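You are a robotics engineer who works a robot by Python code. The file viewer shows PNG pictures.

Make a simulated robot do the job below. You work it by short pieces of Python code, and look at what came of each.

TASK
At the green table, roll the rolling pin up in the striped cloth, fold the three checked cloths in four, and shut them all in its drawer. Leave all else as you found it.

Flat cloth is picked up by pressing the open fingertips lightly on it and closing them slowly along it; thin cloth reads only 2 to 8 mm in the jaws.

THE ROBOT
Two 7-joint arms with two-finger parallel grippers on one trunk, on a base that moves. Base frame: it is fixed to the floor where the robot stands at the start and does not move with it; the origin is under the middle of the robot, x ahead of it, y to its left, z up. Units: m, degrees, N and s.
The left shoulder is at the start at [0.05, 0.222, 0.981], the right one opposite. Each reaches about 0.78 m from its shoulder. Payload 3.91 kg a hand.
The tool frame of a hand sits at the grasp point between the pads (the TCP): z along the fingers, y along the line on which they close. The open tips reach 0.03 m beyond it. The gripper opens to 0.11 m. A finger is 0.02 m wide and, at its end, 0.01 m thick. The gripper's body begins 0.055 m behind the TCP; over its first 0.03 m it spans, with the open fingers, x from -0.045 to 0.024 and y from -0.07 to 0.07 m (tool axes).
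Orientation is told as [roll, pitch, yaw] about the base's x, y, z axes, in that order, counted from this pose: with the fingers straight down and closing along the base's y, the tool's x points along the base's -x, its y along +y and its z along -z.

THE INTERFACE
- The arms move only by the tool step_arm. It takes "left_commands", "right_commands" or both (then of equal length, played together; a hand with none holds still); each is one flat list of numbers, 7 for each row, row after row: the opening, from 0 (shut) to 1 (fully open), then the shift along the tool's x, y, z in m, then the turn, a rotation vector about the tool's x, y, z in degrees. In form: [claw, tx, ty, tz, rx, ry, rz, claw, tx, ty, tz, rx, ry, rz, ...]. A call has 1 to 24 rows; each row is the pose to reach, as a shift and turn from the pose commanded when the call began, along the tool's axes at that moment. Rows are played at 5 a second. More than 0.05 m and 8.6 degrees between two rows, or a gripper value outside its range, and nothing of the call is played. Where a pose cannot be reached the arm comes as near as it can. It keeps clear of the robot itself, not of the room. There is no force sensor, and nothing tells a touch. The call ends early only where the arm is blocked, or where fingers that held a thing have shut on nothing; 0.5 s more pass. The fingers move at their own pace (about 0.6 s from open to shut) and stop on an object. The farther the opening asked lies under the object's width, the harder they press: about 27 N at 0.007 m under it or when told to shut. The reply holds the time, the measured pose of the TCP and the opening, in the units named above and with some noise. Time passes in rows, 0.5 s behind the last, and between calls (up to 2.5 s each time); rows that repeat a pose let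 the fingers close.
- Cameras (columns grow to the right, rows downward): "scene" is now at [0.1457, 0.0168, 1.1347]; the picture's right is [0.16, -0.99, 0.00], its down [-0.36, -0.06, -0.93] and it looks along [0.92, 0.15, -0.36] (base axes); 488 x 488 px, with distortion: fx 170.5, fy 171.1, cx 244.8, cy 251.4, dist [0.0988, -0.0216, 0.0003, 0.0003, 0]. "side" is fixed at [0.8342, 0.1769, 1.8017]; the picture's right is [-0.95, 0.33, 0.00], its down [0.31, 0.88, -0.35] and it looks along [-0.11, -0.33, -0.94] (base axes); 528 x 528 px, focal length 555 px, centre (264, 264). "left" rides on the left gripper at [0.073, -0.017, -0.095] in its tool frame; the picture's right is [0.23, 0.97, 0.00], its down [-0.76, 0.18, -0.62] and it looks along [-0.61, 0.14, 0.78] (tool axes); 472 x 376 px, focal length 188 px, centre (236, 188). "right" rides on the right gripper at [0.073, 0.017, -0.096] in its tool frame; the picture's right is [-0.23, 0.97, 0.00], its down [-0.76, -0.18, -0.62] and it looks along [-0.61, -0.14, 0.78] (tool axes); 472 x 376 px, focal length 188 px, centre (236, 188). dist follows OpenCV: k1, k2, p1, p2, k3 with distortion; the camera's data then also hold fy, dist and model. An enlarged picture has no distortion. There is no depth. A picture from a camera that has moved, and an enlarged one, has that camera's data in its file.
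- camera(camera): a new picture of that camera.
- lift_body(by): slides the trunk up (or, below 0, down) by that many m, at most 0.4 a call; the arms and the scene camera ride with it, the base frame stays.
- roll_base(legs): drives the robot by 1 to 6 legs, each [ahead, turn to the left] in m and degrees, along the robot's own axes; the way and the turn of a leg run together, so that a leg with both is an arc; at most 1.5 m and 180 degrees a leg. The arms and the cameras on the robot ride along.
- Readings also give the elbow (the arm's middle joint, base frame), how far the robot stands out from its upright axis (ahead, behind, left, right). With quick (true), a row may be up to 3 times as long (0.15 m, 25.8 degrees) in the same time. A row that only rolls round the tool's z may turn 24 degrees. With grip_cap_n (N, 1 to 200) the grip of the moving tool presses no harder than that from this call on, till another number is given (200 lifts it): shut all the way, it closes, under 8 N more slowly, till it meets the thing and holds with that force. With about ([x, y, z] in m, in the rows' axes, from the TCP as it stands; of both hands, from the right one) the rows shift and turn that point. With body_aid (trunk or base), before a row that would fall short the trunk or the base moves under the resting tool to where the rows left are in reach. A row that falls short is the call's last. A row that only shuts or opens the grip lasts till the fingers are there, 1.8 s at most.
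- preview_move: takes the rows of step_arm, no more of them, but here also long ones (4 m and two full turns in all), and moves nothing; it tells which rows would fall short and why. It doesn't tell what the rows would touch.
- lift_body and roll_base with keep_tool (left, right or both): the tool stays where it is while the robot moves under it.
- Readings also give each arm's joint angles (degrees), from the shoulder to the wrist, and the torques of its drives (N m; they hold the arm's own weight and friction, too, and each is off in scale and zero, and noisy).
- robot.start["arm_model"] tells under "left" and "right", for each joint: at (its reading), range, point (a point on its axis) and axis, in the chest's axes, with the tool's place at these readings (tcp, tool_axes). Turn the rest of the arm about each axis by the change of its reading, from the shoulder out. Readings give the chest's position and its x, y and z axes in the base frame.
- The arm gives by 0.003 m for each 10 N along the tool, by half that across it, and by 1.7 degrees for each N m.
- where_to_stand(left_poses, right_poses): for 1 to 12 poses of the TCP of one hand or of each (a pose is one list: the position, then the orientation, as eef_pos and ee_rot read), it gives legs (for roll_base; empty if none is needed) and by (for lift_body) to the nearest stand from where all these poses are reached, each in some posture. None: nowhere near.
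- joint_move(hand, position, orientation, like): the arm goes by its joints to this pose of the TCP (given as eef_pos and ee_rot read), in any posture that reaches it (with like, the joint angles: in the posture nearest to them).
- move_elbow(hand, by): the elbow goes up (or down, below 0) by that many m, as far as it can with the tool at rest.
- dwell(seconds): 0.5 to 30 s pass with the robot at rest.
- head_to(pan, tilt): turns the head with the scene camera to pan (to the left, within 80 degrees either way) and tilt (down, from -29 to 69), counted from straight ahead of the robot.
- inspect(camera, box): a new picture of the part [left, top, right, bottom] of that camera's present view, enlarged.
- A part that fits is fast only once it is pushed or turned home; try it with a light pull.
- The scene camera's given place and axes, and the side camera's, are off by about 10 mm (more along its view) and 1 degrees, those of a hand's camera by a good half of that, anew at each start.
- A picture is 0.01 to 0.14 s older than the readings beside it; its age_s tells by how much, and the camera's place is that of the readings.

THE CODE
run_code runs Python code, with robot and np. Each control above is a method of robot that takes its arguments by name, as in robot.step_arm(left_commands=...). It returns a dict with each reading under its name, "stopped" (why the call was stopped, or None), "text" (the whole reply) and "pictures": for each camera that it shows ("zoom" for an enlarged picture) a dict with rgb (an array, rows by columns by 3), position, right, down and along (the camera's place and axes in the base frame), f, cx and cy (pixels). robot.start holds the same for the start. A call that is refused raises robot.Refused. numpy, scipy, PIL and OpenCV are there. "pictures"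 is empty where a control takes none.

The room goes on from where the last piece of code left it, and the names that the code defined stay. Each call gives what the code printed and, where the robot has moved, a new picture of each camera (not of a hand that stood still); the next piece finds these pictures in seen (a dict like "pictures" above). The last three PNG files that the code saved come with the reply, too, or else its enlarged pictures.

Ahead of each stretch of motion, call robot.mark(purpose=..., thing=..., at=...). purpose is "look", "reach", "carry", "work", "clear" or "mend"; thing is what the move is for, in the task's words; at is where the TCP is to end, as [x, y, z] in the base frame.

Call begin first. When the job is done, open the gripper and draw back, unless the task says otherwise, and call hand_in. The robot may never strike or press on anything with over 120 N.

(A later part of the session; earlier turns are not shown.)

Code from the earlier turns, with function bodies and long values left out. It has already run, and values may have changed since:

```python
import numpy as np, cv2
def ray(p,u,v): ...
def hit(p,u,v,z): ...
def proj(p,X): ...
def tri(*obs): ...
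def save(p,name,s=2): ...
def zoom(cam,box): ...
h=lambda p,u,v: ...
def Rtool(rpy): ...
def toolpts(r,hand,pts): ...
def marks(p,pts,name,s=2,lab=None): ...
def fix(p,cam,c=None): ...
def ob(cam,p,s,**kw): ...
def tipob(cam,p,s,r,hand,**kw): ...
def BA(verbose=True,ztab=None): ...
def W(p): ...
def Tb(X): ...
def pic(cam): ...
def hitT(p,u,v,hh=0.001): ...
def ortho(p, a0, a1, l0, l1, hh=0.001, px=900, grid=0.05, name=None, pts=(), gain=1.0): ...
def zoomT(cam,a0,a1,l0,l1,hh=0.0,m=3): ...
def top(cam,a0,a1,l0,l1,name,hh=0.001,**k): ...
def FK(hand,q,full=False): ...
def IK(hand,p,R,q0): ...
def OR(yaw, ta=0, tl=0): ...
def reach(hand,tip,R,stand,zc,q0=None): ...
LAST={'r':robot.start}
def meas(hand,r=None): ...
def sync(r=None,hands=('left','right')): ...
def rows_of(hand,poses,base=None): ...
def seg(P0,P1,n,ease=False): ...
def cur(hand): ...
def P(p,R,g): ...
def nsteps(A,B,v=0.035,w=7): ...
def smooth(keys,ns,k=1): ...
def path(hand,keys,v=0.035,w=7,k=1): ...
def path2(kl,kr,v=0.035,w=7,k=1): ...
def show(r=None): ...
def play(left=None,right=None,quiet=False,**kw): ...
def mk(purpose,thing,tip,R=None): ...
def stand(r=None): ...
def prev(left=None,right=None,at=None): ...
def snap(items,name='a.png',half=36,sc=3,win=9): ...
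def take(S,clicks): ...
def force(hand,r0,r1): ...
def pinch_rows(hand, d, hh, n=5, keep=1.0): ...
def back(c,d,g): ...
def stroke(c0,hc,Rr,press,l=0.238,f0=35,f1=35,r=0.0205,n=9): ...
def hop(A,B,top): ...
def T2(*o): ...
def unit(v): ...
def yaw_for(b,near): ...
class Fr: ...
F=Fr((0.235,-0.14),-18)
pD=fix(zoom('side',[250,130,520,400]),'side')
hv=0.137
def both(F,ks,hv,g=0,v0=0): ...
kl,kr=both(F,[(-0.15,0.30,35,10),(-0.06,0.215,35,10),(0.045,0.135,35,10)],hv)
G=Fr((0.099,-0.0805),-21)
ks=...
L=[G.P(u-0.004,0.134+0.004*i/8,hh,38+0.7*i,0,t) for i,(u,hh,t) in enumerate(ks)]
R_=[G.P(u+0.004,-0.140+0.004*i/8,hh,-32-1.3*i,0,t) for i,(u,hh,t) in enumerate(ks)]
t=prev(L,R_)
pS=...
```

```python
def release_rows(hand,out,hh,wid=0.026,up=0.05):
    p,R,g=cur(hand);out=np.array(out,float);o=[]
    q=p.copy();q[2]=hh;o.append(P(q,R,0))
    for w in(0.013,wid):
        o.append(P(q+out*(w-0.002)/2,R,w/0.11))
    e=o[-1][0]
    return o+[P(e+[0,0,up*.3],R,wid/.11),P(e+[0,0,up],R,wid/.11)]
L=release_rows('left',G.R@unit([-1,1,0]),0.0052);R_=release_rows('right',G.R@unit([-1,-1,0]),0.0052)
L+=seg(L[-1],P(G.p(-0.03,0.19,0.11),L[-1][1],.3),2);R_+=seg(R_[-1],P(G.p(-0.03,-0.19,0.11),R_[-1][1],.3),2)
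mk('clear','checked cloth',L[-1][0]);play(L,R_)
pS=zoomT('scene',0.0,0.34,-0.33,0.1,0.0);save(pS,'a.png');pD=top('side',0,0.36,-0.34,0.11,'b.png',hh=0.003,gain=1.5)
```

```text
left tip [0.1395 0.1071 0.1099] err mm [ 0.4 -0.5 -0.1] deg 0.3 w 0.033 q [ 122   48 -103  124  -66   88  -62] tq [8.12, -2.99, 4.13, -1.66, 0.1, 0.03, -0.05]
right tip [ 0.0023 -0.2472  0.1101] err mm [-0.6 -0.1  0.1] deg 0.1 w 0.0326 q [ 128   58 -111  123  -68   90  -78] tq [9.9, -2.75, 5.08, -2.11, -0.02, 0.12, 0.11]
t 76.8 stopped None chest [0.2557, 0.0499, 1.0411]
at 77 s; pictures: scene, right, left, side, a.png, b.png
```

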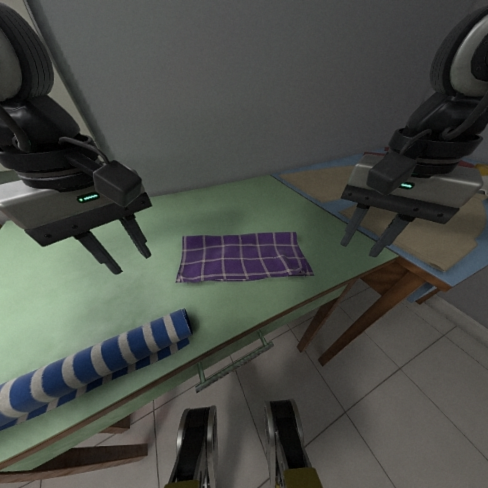

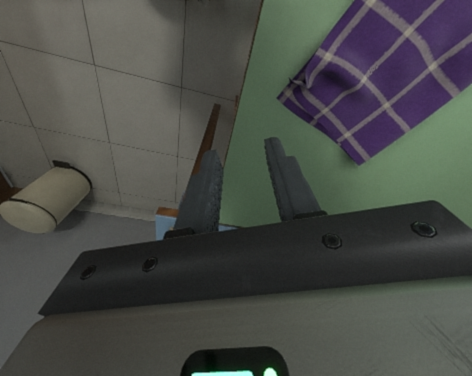

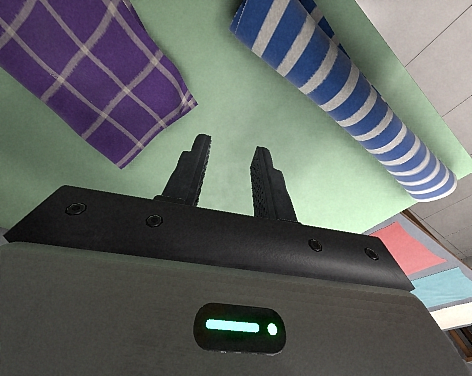

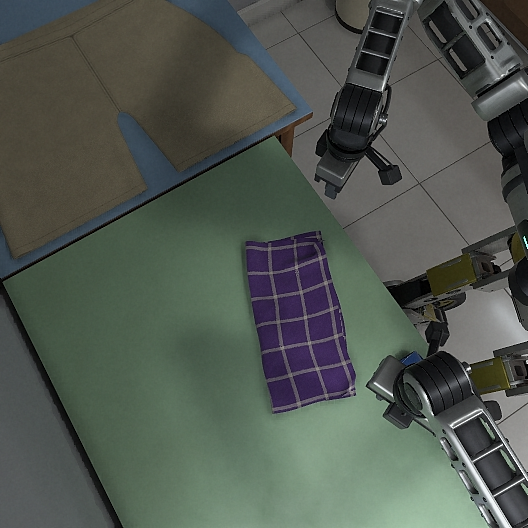

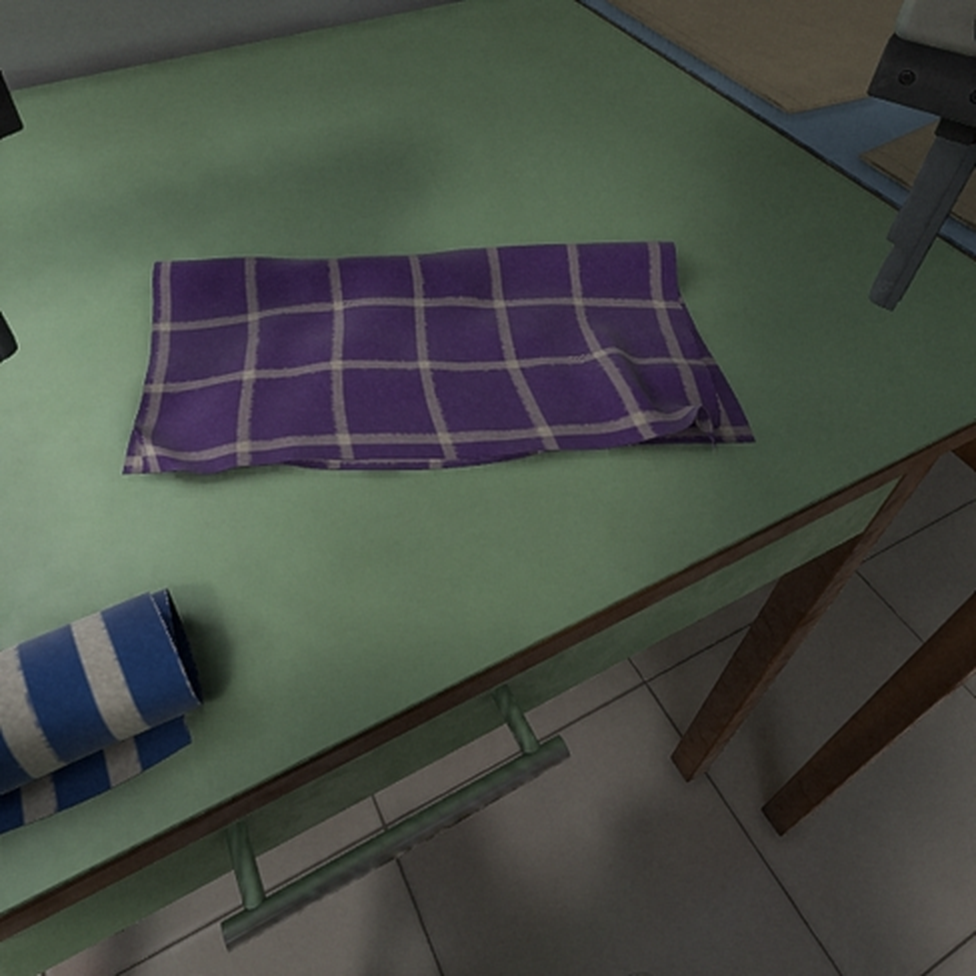

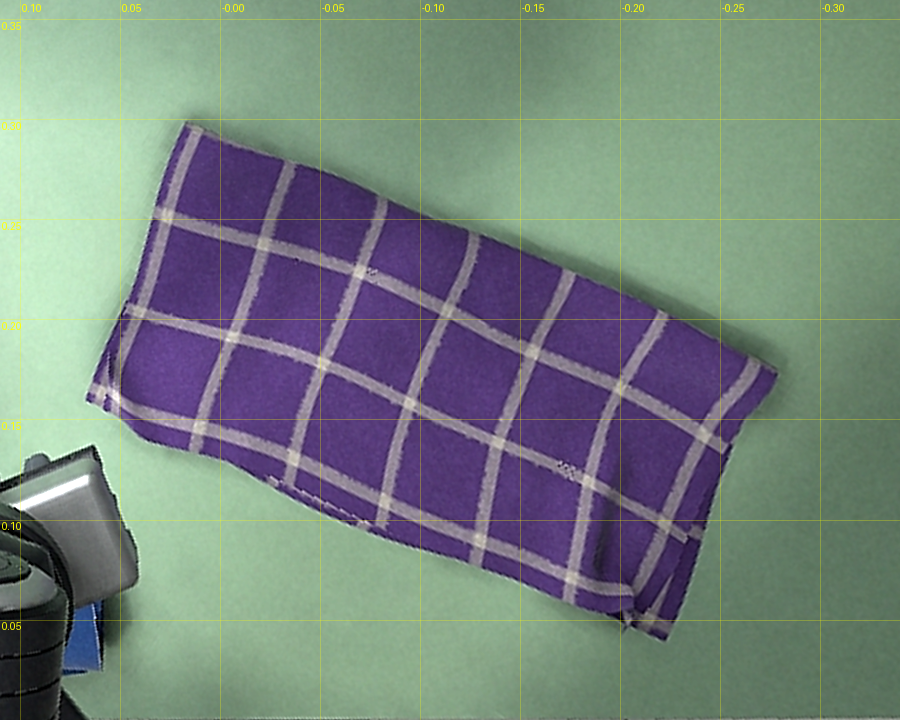

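```python
hb=np.array([-0.019,-0.04,-0.096])
def hpose(D,t,tl=0,l=-0.04,g=.3):
    R=OR(-90,t,tl);return P(np.array([-0.019-D,l,-0.096])+0.012*R[:,2],R,g)
for at in [(-0.43,0.10,0,1.04),(-0.43,0.10,0,1.14),(-0.46,0.10,0,1.14),(-0.43,0.13,0,1.14)]:
  for tl in (0,25):
    print(at,tl)
    ps=[P([-0.1,-0.1,0.05],OR(-90,30),.3)]+[hpose(D,max(0,50-50*D/0.15),tl*min(1,D/.15)) for D in(0,0.05,0.1,0.15,0.2,0.225,0.25,0.275)]
    prev(right=ps,at=at)
```

```text
(-0.43, 0.1, 0, 1.04) 0
right hand would fall short: row 1, 2, 3, 6, 7, 8, 9 (row 1: joint 4 at its end (1 is at the shoulder); short by 0.026 m and 19.0 degrees; no clear posture reaches the last pose from here; it does with the base -0.1 m ahead and 0.0 to the left; with body_aid the robot looks for a place from which the rows are in reach)
(-0.43, 0.1, 0, 1.04) 25
right hand would fall short: row 1, 2, 3, 6, 7, 8, 9 (row 1: joint 4 at its end (1 is at the shoulder); short by 0.026 m and 19.0 degrees; no clear posture reaches the last pose from here; it does with the base -0.1 m ahead and 0.0 to the left; it does with the tool turned by [30.0, -5.0, 0.0] degrees about the base axes; with body_aid the robot looks for a place from which the rows are in reach)
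(-0.43, 0.1, 0, 1.14) 0
right hand would fall short: row 1, 2, 3, 8, 9 (row 1: joint 4 at its end (1 is at the shoulder); short by 0.067 m and 23.0 degrees; no clear posture reaches the last pose from here; it does with the base -0.1 m ahead and 0.0 to the left; with body_aid the robot looks for a place from which the rows are in reach)
(-0.43, 0.1, 0, 1.14) 25
right hand would fall short: row 1, 2, 3, 4, 8, 9 (row 1: joint 4 at its end (1 is at the shoulder); short by 0.067 m and 23.0 degrees; no clear posture reaches the last pose from here; it does with the base -0.1 m ahead and 0.0 to the left; with body_aid the robot looks for a place from which the rows are in reach)
(-0.46, 0.1, 0, 1.14) 0
right hand would fall short: row 1, 2, 3, 9 (row 1: joint 4 at its end (1 is at the shoulder); short by 0.015 m and 6.0 degrees; no clear posture reaches the last pose from here; it does with the base -0.1 m ahead and 0.0 to the left; with body_aid the robot looks for a place from which the rows are in reach)
(-0.46, 0.1, 0, 1.14) 25
right hand would fall short: row 1, 2, 3, 4, 9 (row 1: joint 4 at its end (1 is at the shoulder); short by 0.015 m and 6.0 degrees; no clear posture reaches the last pose from here; it does with the base -0.1 m ahead and 0.0 to the left; with body_aid the robot looks for a place from which the rows are in reach)
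(-0.43, 0.13, 0, 1.14) 0
right hand would fall short: row 1, 2, 3, 8, 9 (row 1: joint 4 at its end (1 is at the shoulder); short by 0.066 m and 23.0 degrees; no clear posture reaches the last pose from here; it does with the base -0.1 m ahead and 0.0 to the left; with body_aid the robot looks for a place from which the rows are in reach)
(-0.43, 0.13, 0, 1.14) 25
right hand would fall short: row 1, 2, 3, 4, 8, 9 (row 1: joint 4 at its end (1 is at the shoulder); short by 0.066 m and 23.0 degrees; no clear posture reaches the last pose from here; it does with the base -0.1 m ahead and 0.0 to the left; with body_aid the robot looks for a place from which the rows are in reach)
at 77 s; pictures: scene, side
```

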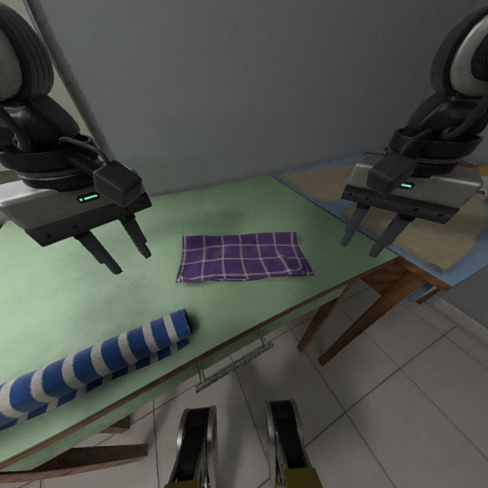

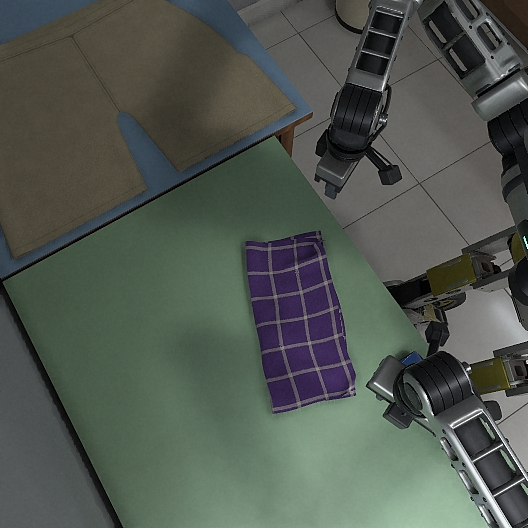

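```python
for at in [(-0.45,0.10,0,1.22),(-0.48,0.10,0,1.22),(-0.48,0.10,0,1.14)]:
  for tl in (0,25):
    print(at,tl)
    ps=[P([-0.03,-0.08,0.0],OR(-90,30),.3)]+[hpose(D,max(0,50-50*D/0.15),tl*min(1,D/.15)) for D in(0,0.05,0.1,0.15,0.2,0.225,0.25,0.275)]
    prev(right=ps,at=at)
    print([reach('right',p,R,at[:2],at[3],LAST['r']['right_joint angles']) for p,R,g in (ps[1],ps[-2])])
```

```text
(-0.45, 0.1, 0, 1.22) 0
right hand would fall short: row 2, 3, 6, 7, 8, 9 (row 2: joint 3, 5 at its end (1 is at the shoulder); short by 0.088 m and 16.0 degrees; no clear posture reaches the last pose from here; it does with the base -0.1 m ahead and 0.0 to the left; with body_aid the robot looks for a place from which the rows are in reach)
[(array([  72.,    9., -146.,   91., -163.,   68.,   49.]), np.float64(38.9)), (array([  47.,   40., -116.,  120., -150.,   69.,   11.]), np.float64(0.0))]
(-0.45, 0.1, 0, 1.22) 25
right hand would fall short: row 2, 3, 4, 6, 7, 8, 9 (row 2: joint 3, 5 at its end (1 is at the shoulder); short by 0.088 m and 16.0 degrees; no clear posture reaches the last pose from here; it does with the base -0.1 m ahead and 0.0 to the left; with body_aid the robot looks for a place from which the rows are in reach)
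[(array([  72.,    9., -146.,   91., -163.,   68.,   49.]), np.float64(38.9)), (array([  34.,   58., -103.,  118., -148.,   35.,  -10.]), np.float64(0.0))]
(-0.48, 0.1, 0, 1.22) 0
right hand would fall short: row 2, 3, 8, 9 (row 2: joint 3, 5 at its end (1 is at the shoulder); short by 0.076 m and 14.0 degrees; no clear posture reaches the last pose from here; it does with the base -0.1 m ahead and 0.0 to the left; with body_aid the robot looks for a place from which the rows are in reach)
[(array([  73.,    9., -146.,   86., -163.,   62.,   47.]), np.float64(34.5)), (array([  51.,   39., -116.,  117., -145.,   66.,    7.]), np.float64(0.0))]
(-0.48, 0.1, 0, 1.22) 25
right hand would fall short: row 2, 3, 4, 7, 8, 9 (row 2: joint 3, 5 at its end (1 is at the shoulder); short by 0.076 m and 14.0 degrees; no clear posture reaches the last pose from here; it does with the base -0.1 m ahead and 0.0 to the left; with body_aid the robot looks for a place from which the rows are in reach)
[(array([  73.,    9., -146.,   86., -163.,   62.,   47.]), np.float64(34.5)), (array([  39.,   56., -104.,  115., -140.,   34.,  -15.]), np.float64(0.0))]
(-0.48, 0.1, 0, 1.14) 0
right hand would fall short: row 2, 3 (row 2: joint 3, 5 at its end (1 is at the shoulder); short by 0.048 m and 9.0 degrees; the last pose is in reach with the trunk moved by -0.05 m; with body_aid the robot looks for a place from which the rows are in reach)
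[(array([  86.,   14., -146.,  104., -163.,   67.,   48.]), np.float64(23.0)), (array([  62.,   43., -116.,  132., -137.,   74.,   11.]), np.float64(0.0))]
(-0.48, 0.1, 0, 1.14) 25
right hand would fall short: row 2, 3 (row 2: joint 3, 5 at its end (1 is at the shoulder); short by 0.048 m and 9.0 degrees; no clear posture reaches the last pose from here; it does with the base -0.1 m ahead and 0.0 to the left; with body_aid the robot looks for a place from which the rows are in reach)
[(array([  86.,   14., -146.,  104., -163.,   67.,   48.]), np.float64(23.0)), (array([  55.,   63., -112.,  131., -137.,   40.,   -9.]), np.float64(0.0))]
at 77 s; pictures: scene, side
```

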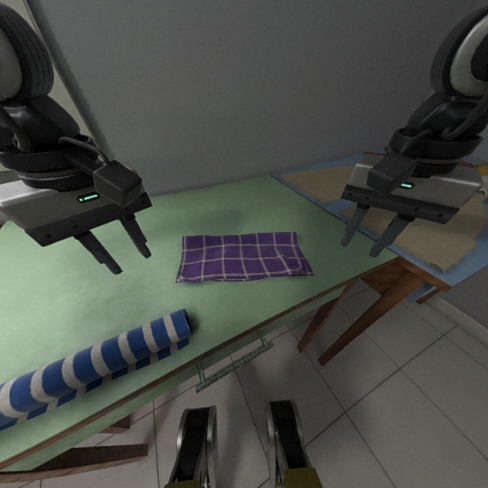

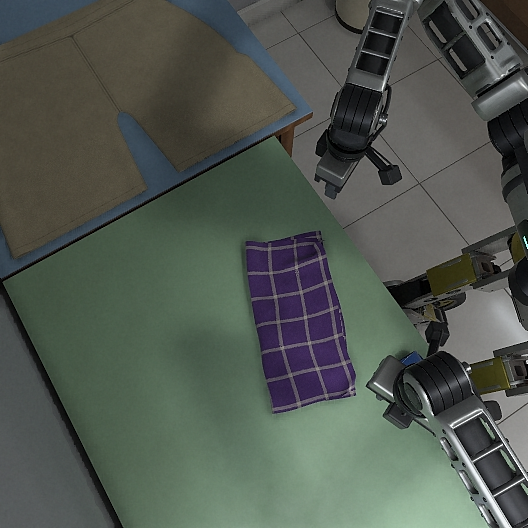

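```python
RL=OR(-22.6);gap=0.05;g0=gap/0.11;cM=np.array([0.170,-0.104,0])
L=path('left',[P(cM+[0,0.03,0.07],RL,g0),P(cM+[0,0,0.03],RL,g0)],k=1);L+=seg(L[-1],P(cM+[0,0,0.002],RL,g0),3,True)
t=prev(L)
if 'every row' in t:
    mk('reach','checked cloth',cM);r0=LAST['r'];r1=play(L)
    L=pinch_rows('left',[0,0,0],0.002,n=6)
    L+=[P(cM+[0,0,0.02],RL,0),P(cM+[0,0,0.045],RL,0)]
    mk('work','checked cloth',L[-1][0]);play(L)
    pS=zoomT('scene',0.0,0.34,-0.33,0.1,0.0);save(pS,'a.png');save(pic('left'),'b.png')
```

```text
every row is in reach
left tip [ 0.1701 -0.1046  0.0036] err mm [ 0.1 -0.6  1.6] deg 0.2 w 0.0496 q [ 100    7 -103   83  -79   80 -107] tq [11.24, 0.08, 3.63, -0.75, -0.01, -0.15, -0.1]
right tip [ 0.002  -0.2473  0.11  ] err mm [-0.9 -0.2  0. ] deg 0.2 w 0.0326 q [ 128   58 -111  123  -68   90  -77] tq [9.17, -3.07, 4.83, -2.19, 0.08, 0.05, 0.06]
t 79.9 stopped None chest [0.2551, 0.05, 1.0414]
left tip [ 0.1697 -0.1041  0.0458] err mm [-0.3 -0.1  0.8] deg 0.2 w 0.0082 q [ 104    8 -101   82  -74   84 -108] tq [12.83, 1.66, 5.1, -1.1, 0.01, -0.04, -0.07]
right tip [ 0.0024 -0.2475  0.1099] err mm [-0.5 -0.3 -0.1] deg 0.1 w 0.0326 q [ 128   58 -111  123  -68   90  -78] tq [8.9, -3.41, 4.91, -2.17, 0.08, 0.05, 0.07]
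t 83.4 stopped None chest [0.2555, 0.0499, 1.0412]
at 84 s; pictures: scene, left, side, a.png, b.png
```

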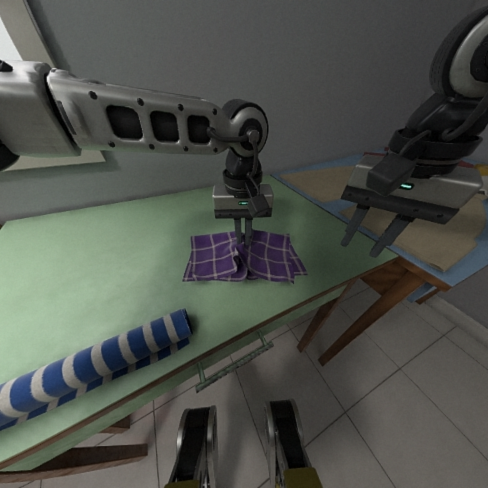

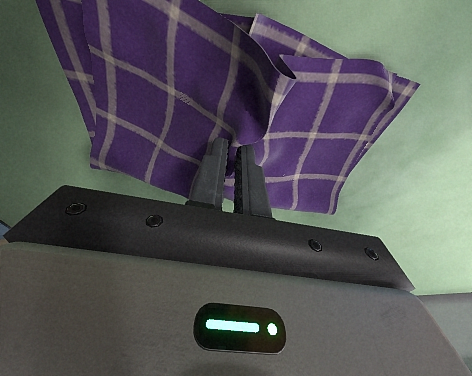

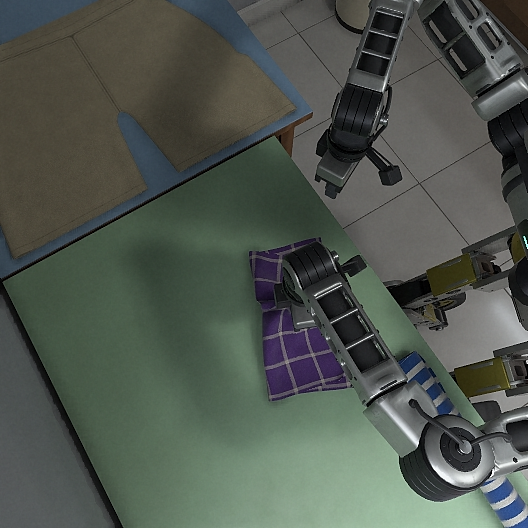

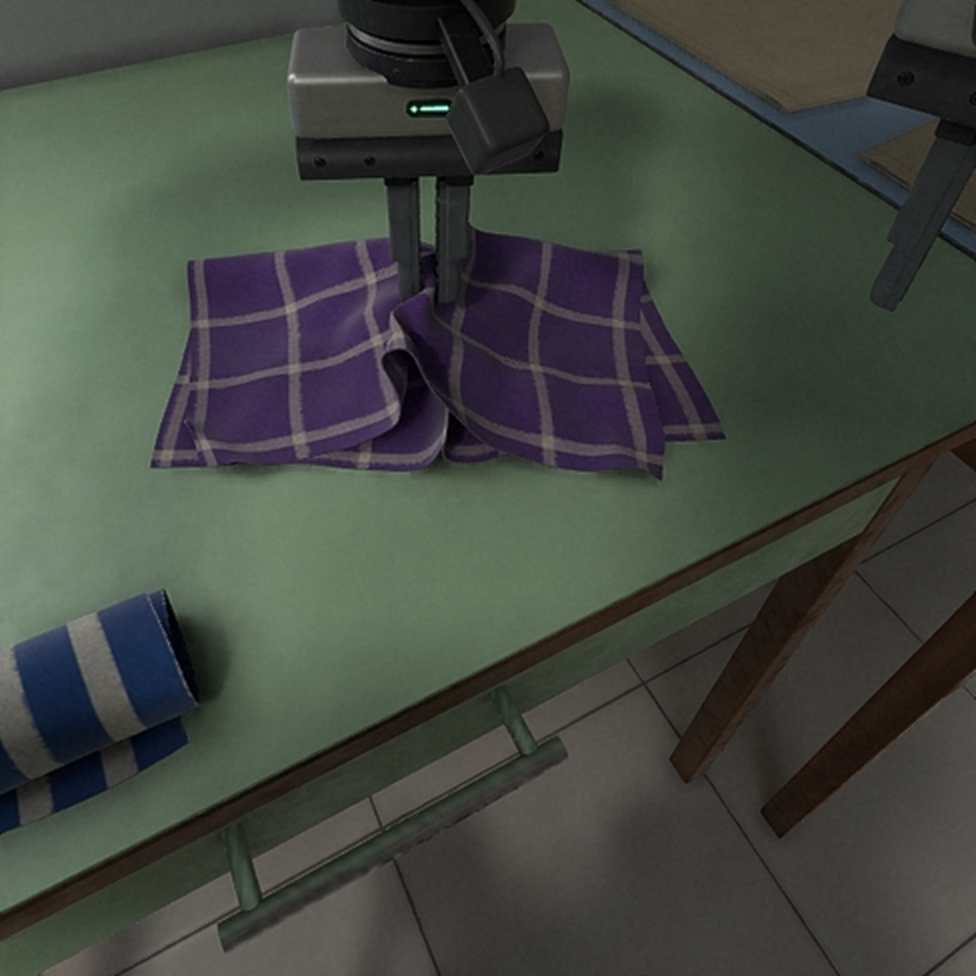

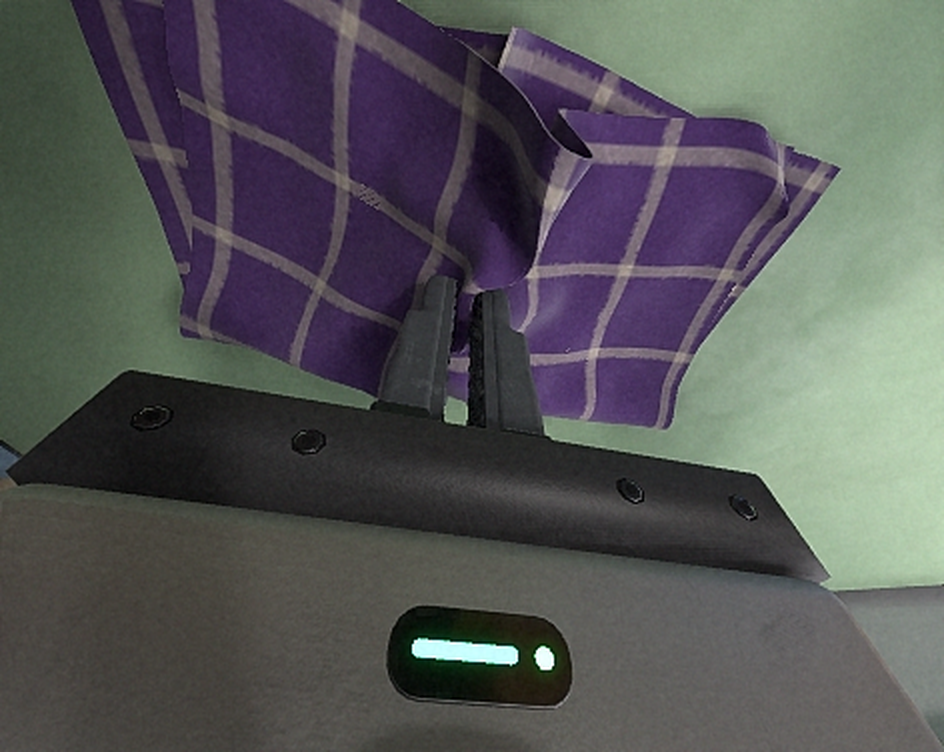

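```python
a=zoom('scene',[205,220,287,302]);a['rgb']=np.clip(a['rgb']*1.8,0,255).astype('u1');save(a,'a.png')
b=zoom('left',[190,0,330,190]);b['rgb']=np.clip(b['rgb']*1.6,0,255).astype('u1');save(b,'b.png')
c=zoom('side',[235,260,325,350]);c['rgb']=np.clip(c['rgb']*1.8,0,255).astype('u1');save(c,'c.png')
pa,pb=fix(a,'scene'),fix(b,'left')
```

```text
at 84 s; pictures: a.png, b.png, c.png
```

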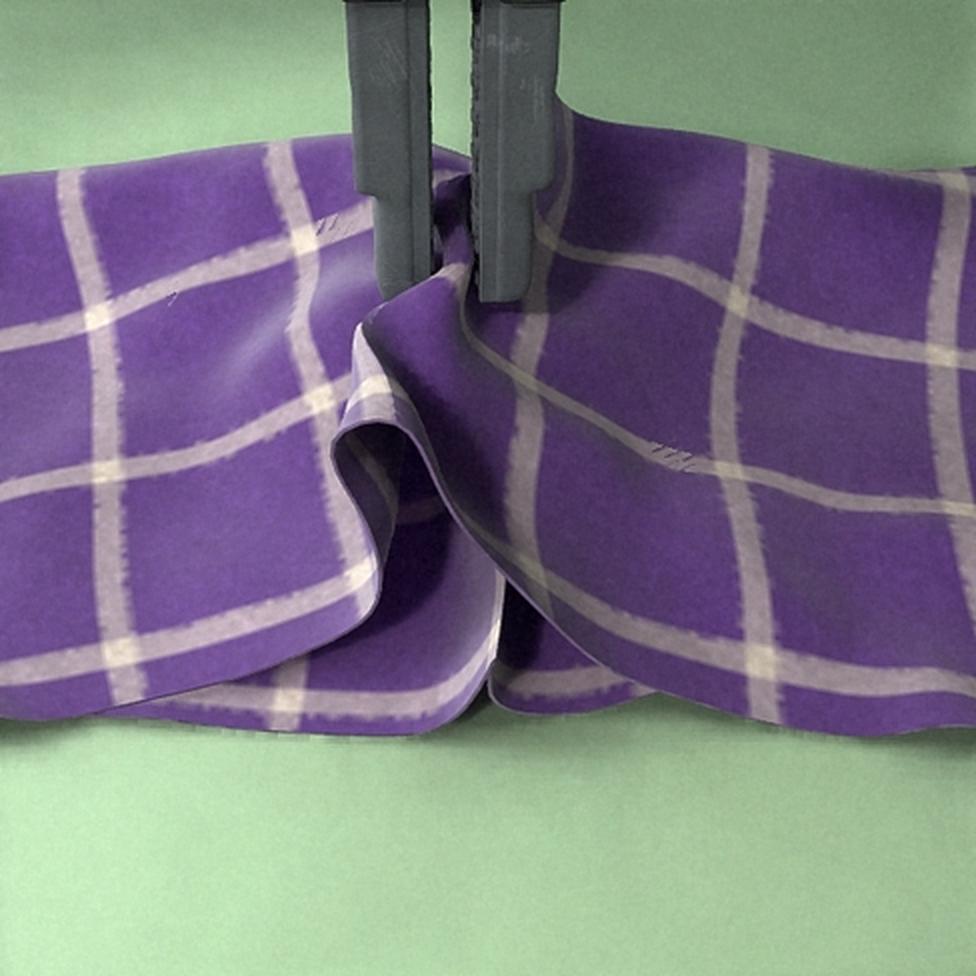

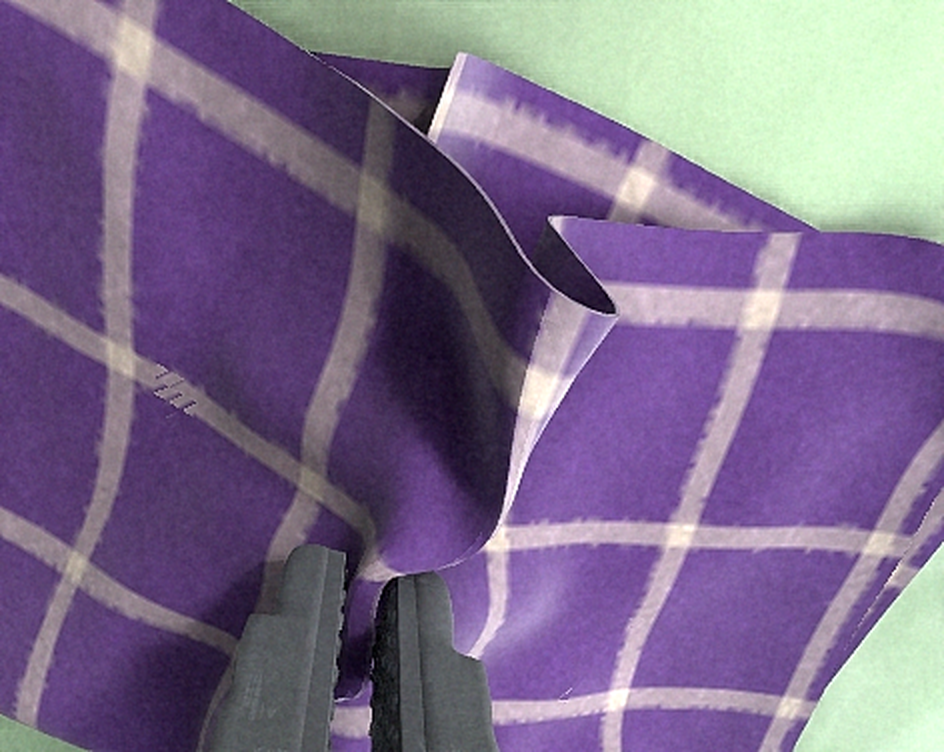

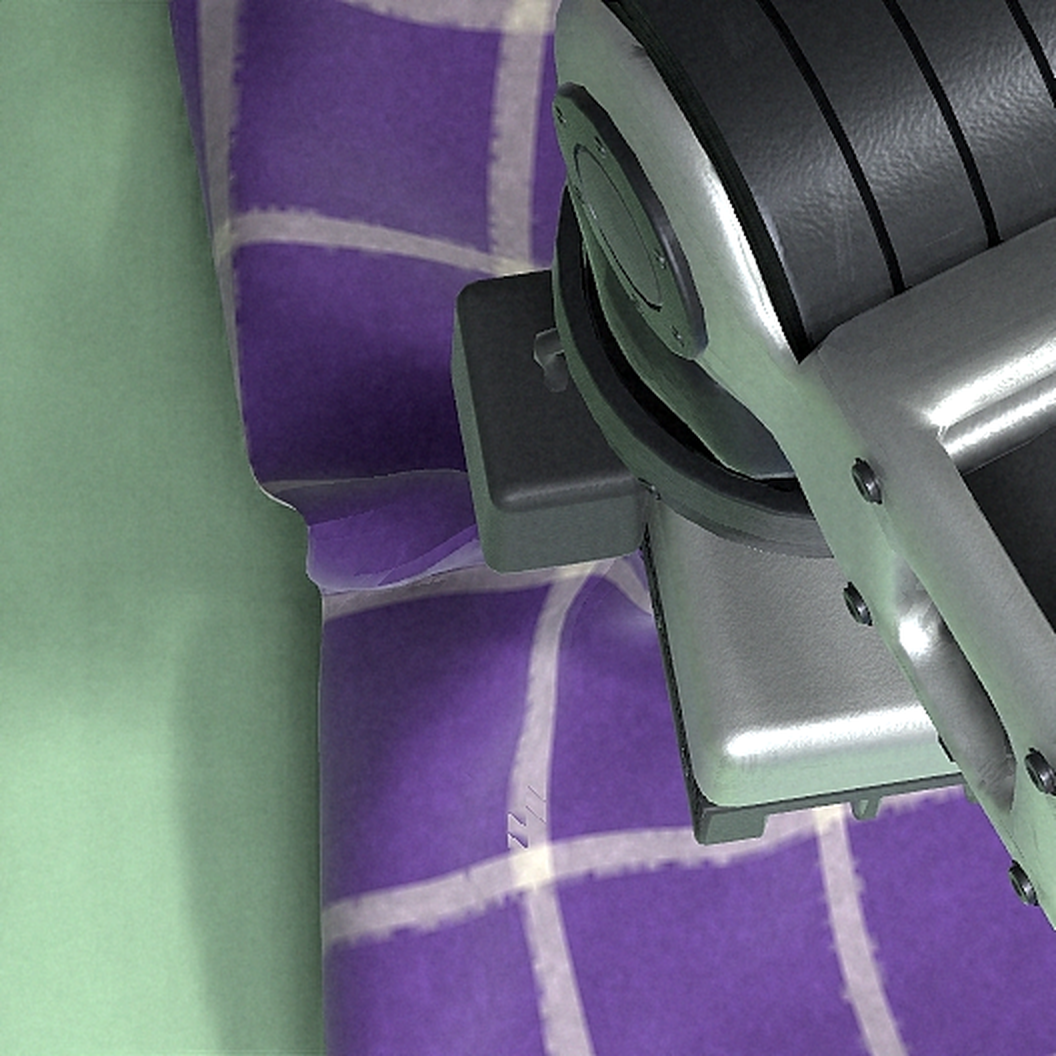

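```python
for n,o in [('bot ridge end',((pa,2,493,662),(pb,2,463,55))),('bot cross',((pa,2,290,697),(pb,2,638,186))),('top cross',((pa,2,374,385),(pb,2,538,395))),('top cross R',((pa,2,535,580),(pb,2,372,197))),('top cross R2',((pa,2,523,378),(pb,2,312,478)))]:
    X,e=T2(*o);print(n,G.inv(X),e)
# ridge line of the bottom layer as the cut of two view planes
def plane(p,s,a,b):
    o,d1=ray(p,a[0]/s,a[1]/s);_,d2=ray(p,b[0]/s,b[1]/s);n=np.cross(d1,d2);return o,n/np.linalg.norm(n)
o1,n1=plane(pa,2,(493,662),(503,575));o,d=ray(pb,432/2,135/2)
print(G.inv(Tb(o+d*((o1-o)@n1)/(d@n1))),d@n1, G.inv(cur('left')[0]))
```

```text
bot ridge end [-0.0071  0.0027  0.0215] [0.0011, 0.0011]
bot cross [0.0024 0.0404 0.003 ] [0.0008, 0.0008]
top cross [0.029  0.021  0.0591] [0.0008, 0.0008]
top cross R [ 0.0128 -0.0074  0.0199] [0.0009, 0.0009]
top cross R2 [ 0.0582 -0.0102  0.0291] [0.0005, 0.0005]
[ 0.0018  0.0045 -0.0489] 0.02346394410039466 [0.0747 0.0035 0.045 ]
at 84 s; pictures: none, as the robot has not moved
```

```python
L=seg(cur('left'),P(cM+[0,0,0.095],RL,0),3)
mk('work','checked cloth',L[-1][0]);play(L)
pS=zoomT('scene',0.0,0.34,-0.28,0.06,0.03);pS['rgb']=np.clip(pS['rgb']*1.5,0,255).astype('u1');save(pS,'a.png');save(pic('left'),'b.png')
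```

```text
left tip [ 0.17   -0.1038  0.0957] err mm [-0.   0.2  0.7] deg 0.2 w 0.0082 q [ 108    7  -97   80  -71   89 -110] tq [12.52, 1.32, 5.07, -1.57, -0.01, -0.05, -0.11]
right tip [ 0.0023 -0.2474  0.1098] err mm [-0.6 -0.2 -0.2] deg 0.1 w 0.0326 q [ 128   58 -111  123  -68   90  -78] tq [9.5, -3.18, 4.89, -2.13, 0.08, 0.03, 0.06]
t 84.6 stopped None chest [0.2554, 0.0499, 1.0412]
at 85 s; pictures: scene, left, side, a.png, b.png
```

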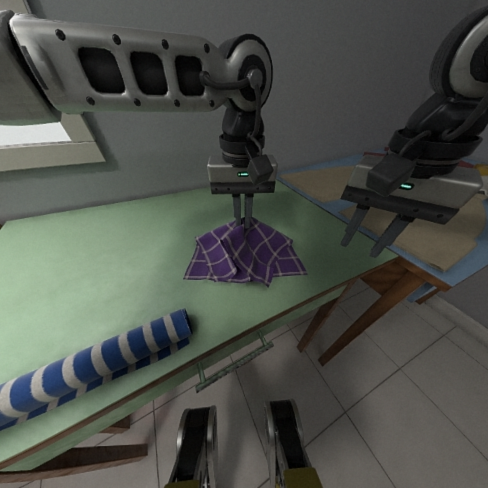

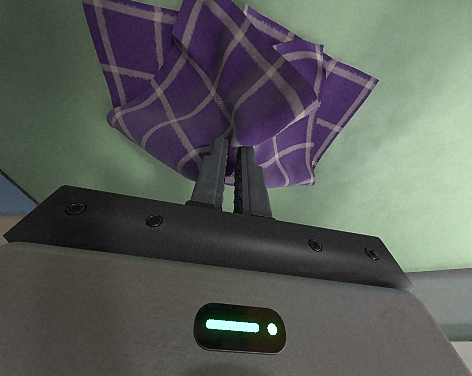

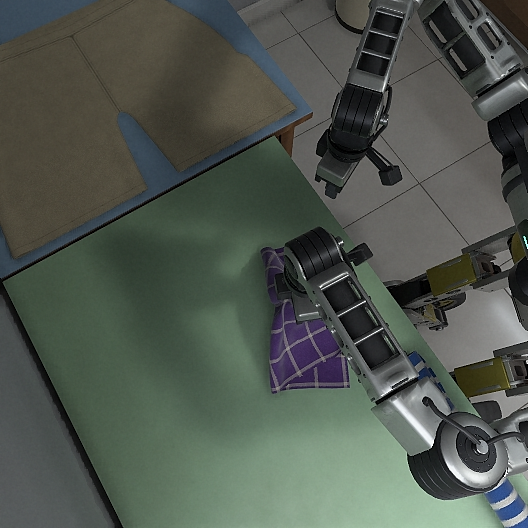

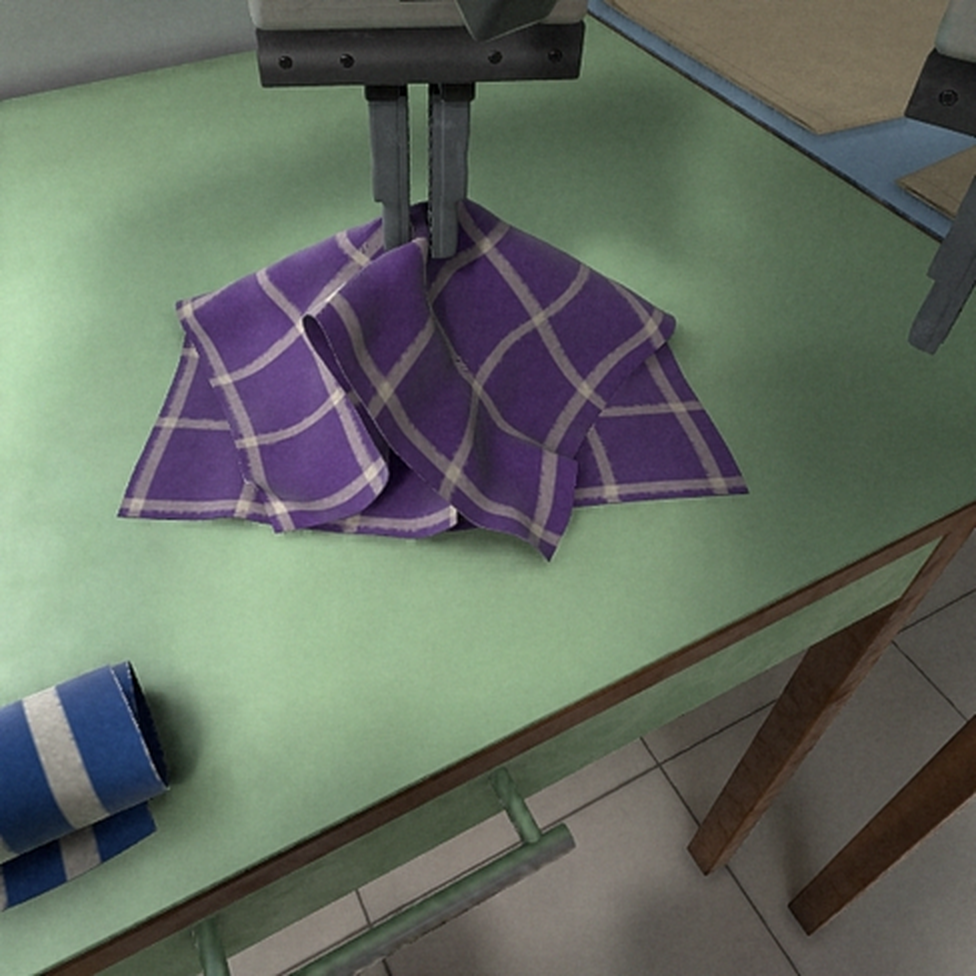

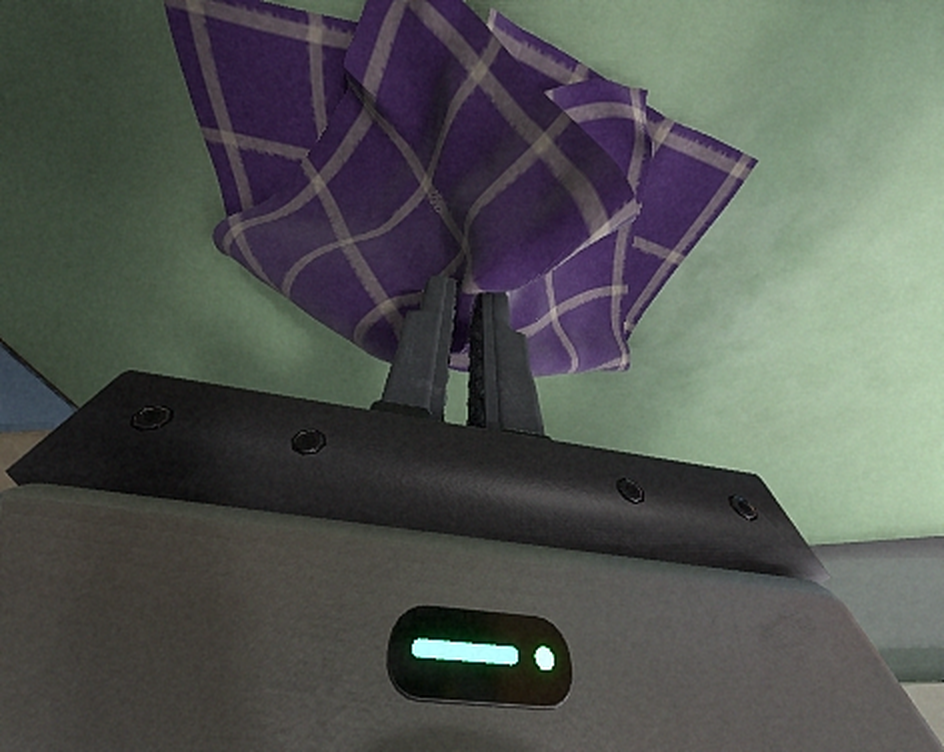

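```python
print(hitT(pS,60,258),hitT(pS,374,246))
e=G.p(0.125,0.0,0.03)
L=seg(cur('left'),P(e,RL,0),4,True)+[P(e+[0,0,0.003],RL,.25)]
kl=[L[-1],P(e+[-0.01,0.02,0.055],RL,.3),P(G.p(0.02,0.13,0.075),G.O(40),.31)]
L+=smooth(kl,[2,8])
mk('mend','checked cloth',L[-1][0]);play(L)
pS=zoomT('scene',0.0,0.34,-0.33,0.1,0.0);ortho(pS,0,0.36,-0.34,0.11,px=1125,name='b.png',gain=1.5)
```

```text
[0.161 0.049 0.001] [ 0.0481 -0.2129  0.001 ]
left tip [0.164  0.0331 0.0747] err mm [-0.3 -0.6 -0.3] deg 0.3 w 0.0326 q [ 114   33 -105  111  -71   82  -65] tq [10.19, -1.26, 5.04, -1.72, 0.08, 0.05, -0.12]
right tip [ 0.0023 -0.2476  0.1097] err mm [-0.6 -0.4 -0.3] deg 0.1 w 0.0326 q [ 128   58 -111  123  -68   90  -78] tq [9.46, -3.63, 4.9, -2.12, 0.06, 0.05, 0.09]
t 88.2 stopped None chest [0.2555, 0.0498, 1.0409]
at 88 s; pictures: scene, left, side, b.png
```

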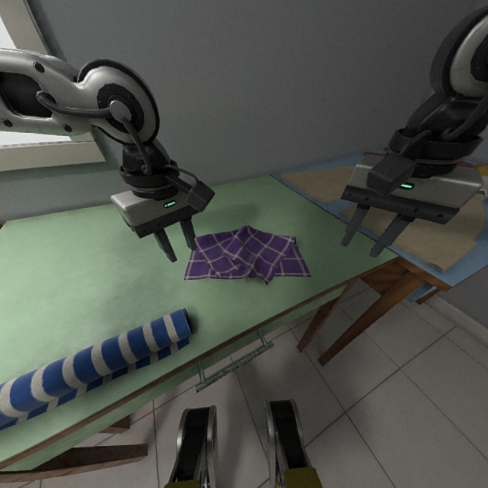

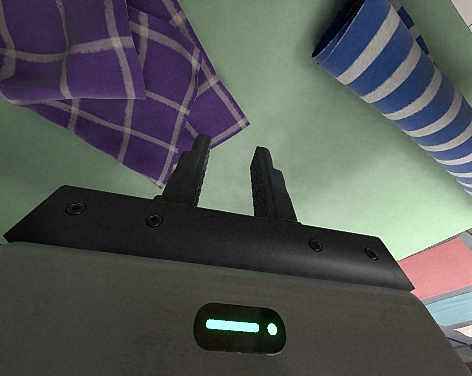

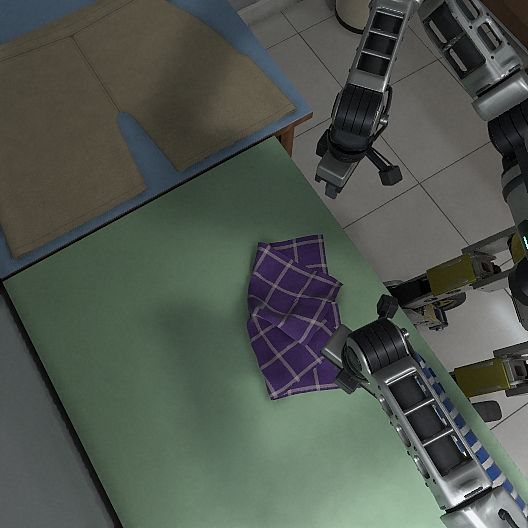

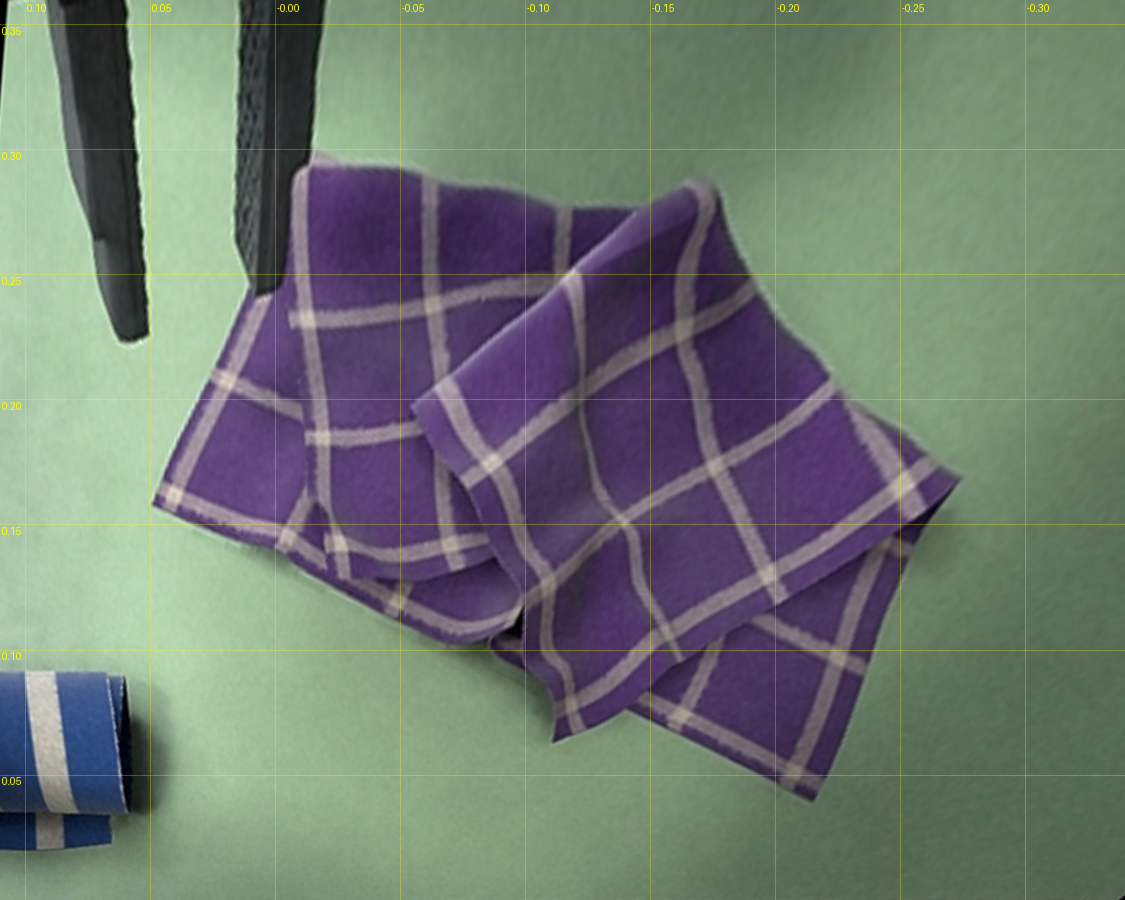

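```python
def pinch_corners(cl,bl,cr,br,yl=0,yr=-90,gap=0.032,ov=0.005,via=True,purpose='reach',thing='checked cloth',hh=0.001,lift=0.015):
    bl=unit(list(bl)+[0]);br=unit(list(br)+[0]);g0=gap/0.11
    pl=np.array(list(cl)+[0])+bl*(gap/2+ov);pr=np.array(list(cr)+[0])+br*(gap/2+ov)
    Rl=OR(yaw_for(bl,yl));Rr=OR(yaw_for(br,yr))
    L,R_=path2([P(pl+[0,0,0.04],Rl,g0)],[P(pr+[0,0,0.04],Rr,g0)])
    L+=seg(L[-1],P(pl+[0,0,hh],Rl,g0),3,True);R_+=seg(R_[-1],P(pr+[0,0,hh],Rr,g0),3,True)
    if 'every row' not in prev(L,R_): raise RuntimeError('reach')
    mk(purpose,thing,pl);play(L,R_,quiet=True)
    a=zoom('left',[170,110,310,220]);b=zoom('right',[170,110,310,220]);save(np.clip(np.hstack([a['rgb'],b['rgb']])*1.4,0,255).astype('u1'),'a.png',1)
    L=pinch_rows('left',bl,hh,n=5);R_=pinch_rows('right',br,hh,n=5)
    L+=[P(L[-1][0]+[0,0,lift],Rl,0)];R_+=[P(R_[-1][0]+[0,0,lift],Rr,0)]
    r=play(L,R_);return min(r['left_grip_width'],r['right_grip_width'])>0.001
ok=pinch_corners((0.158,0.0495),(0.36,-0.93),(0.0395,-0.2155),(0.94,0.335),purpose='mend')
F=Fr((0.228,-0.21),-25)
if ok:
    kl,kr=both(F,[(-0.16,0.13,42,5),(-0.17,0.32,38,10)],0.131)
    kl[0]=P(kl[0][0]+[0,0.04,0],kl[0][1],0);kr[0]=P(kr[0][0]+[0,0.045,0],kr[0][1],0)
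    L,R_=path2(kl,kr,v=0.03,k=2)
    print([round(float(np.linalg.norm(a[0]-b[0])),3) for a,b in zip(L,R_)])
    if 'every row' in prev(L,R_):
        mk('work','checked cloth',L[-1][0]);play(L,R_)
```

```text
every row is in reach
left tip [0.1707 0.0166 0.0154] err mm [ 0.1 -0.2 -0.6] deg 0.2 w 0.001 q [ 108   30 -109  108  -78   76  -62] tq [11.16, -1.19, 5.2, -1.33, 0.0, -0.06, -0.08]
right tip [ 0.0721 -0.204   0.0154] err mm [-0.4 -0.2 -0.6] deg 0.2 w 0.002 q [ 113   42 -115  115  -78   75  -64] tq [12.03, -1.82, 5.33, -1.4, 0.05, 0.03, 0.06]
t 92.0 stopped None chest [0.2556, 0.0499, 1.0411]
at 92 s; pictures: scene, right, left, side, a.png
```

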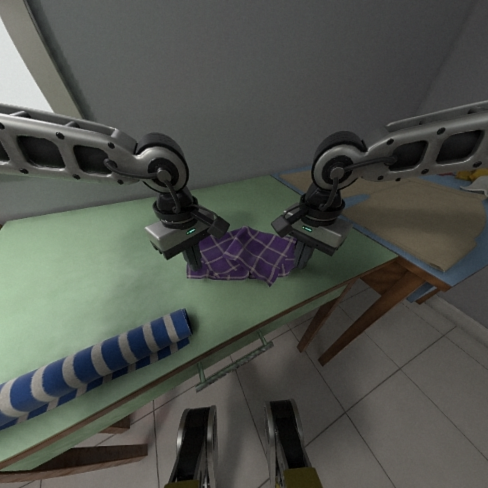

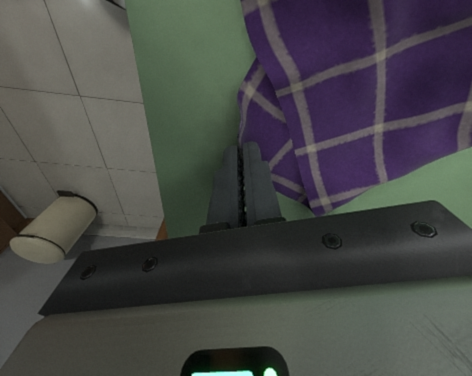

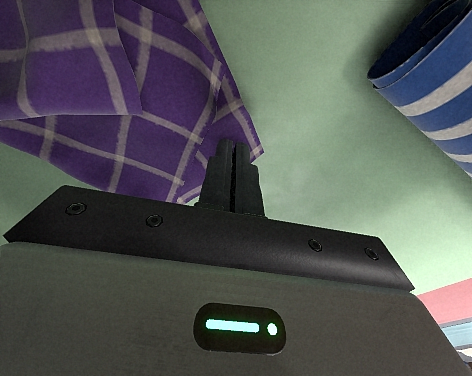

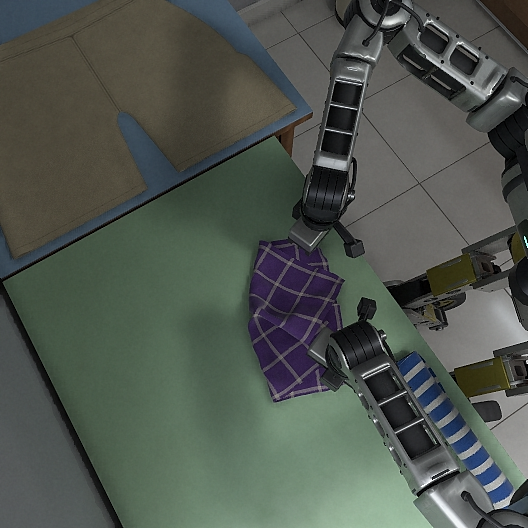

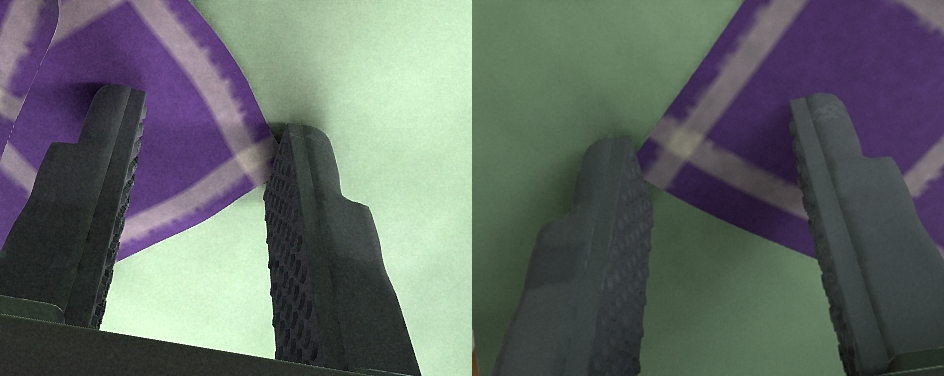

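```python
a=zoom('left',[170,90,310,220]);save(a,'a.png')
b=zoom('scene',[165,235,225,295]);b['rgb']=np.clip(b['rgb']*1.6,0,255).astype('u1');save(b,'b.png')
print(LAST['r']['text'])
```

```text
t: 92.0
left_eef_pos: [0.6646, 0.0711, 0.8634]
left_ee_rot: [0.1, 0.0, 34.4]
left_grip_width: 0.001
left_joint angles: [108.2, 29.5, -109.0, 108.2, -77.7, 76.1, -61.7]
left_joint torques: [11.16, -1.19, 5.2, -1.33, 0.0, -0.06, -0.08]
left_elbow: [0.615, 0.348, 1.119]
right_eef_pos: [0.6182, -0.1661, 0.8634]
right_ee_rot: [0.2, 0.0, -57.3]
right_grip_width: 0.002
right_joint angles: [113.1, 41.5, -115.1, 114.8, -78.1, 74.6, -64.1]
right_joint torques: [12.03, -1.82, 5.33, -1.4, 0.05, 0.03, 0.06]
right_elbow: [0.456, -0.394, 1.125]
left joints allow a turn about the tool's z of: [110.0, -250.0]
right joints allow a turn about the tool's z of: [250.0, -110.0]
trunk travel left (down, up): [-0.283, 0.199]
robot x, y, heading: [0.2553, 0.0508, -9.3]
stands out: [0.46, 0.29, 0.42, 0.47]
chest position: [0.2556, 0.0499, 1.0411]
chest axes: [[0.9868, -0.1617, -0.0002], [0.1617, 0.9868, 0.0], [0.0002, 0.0, 1.0]]
head pan, tilt: [-2.9, 45.0]
at 92 s; pictures: a.png, b.png
```

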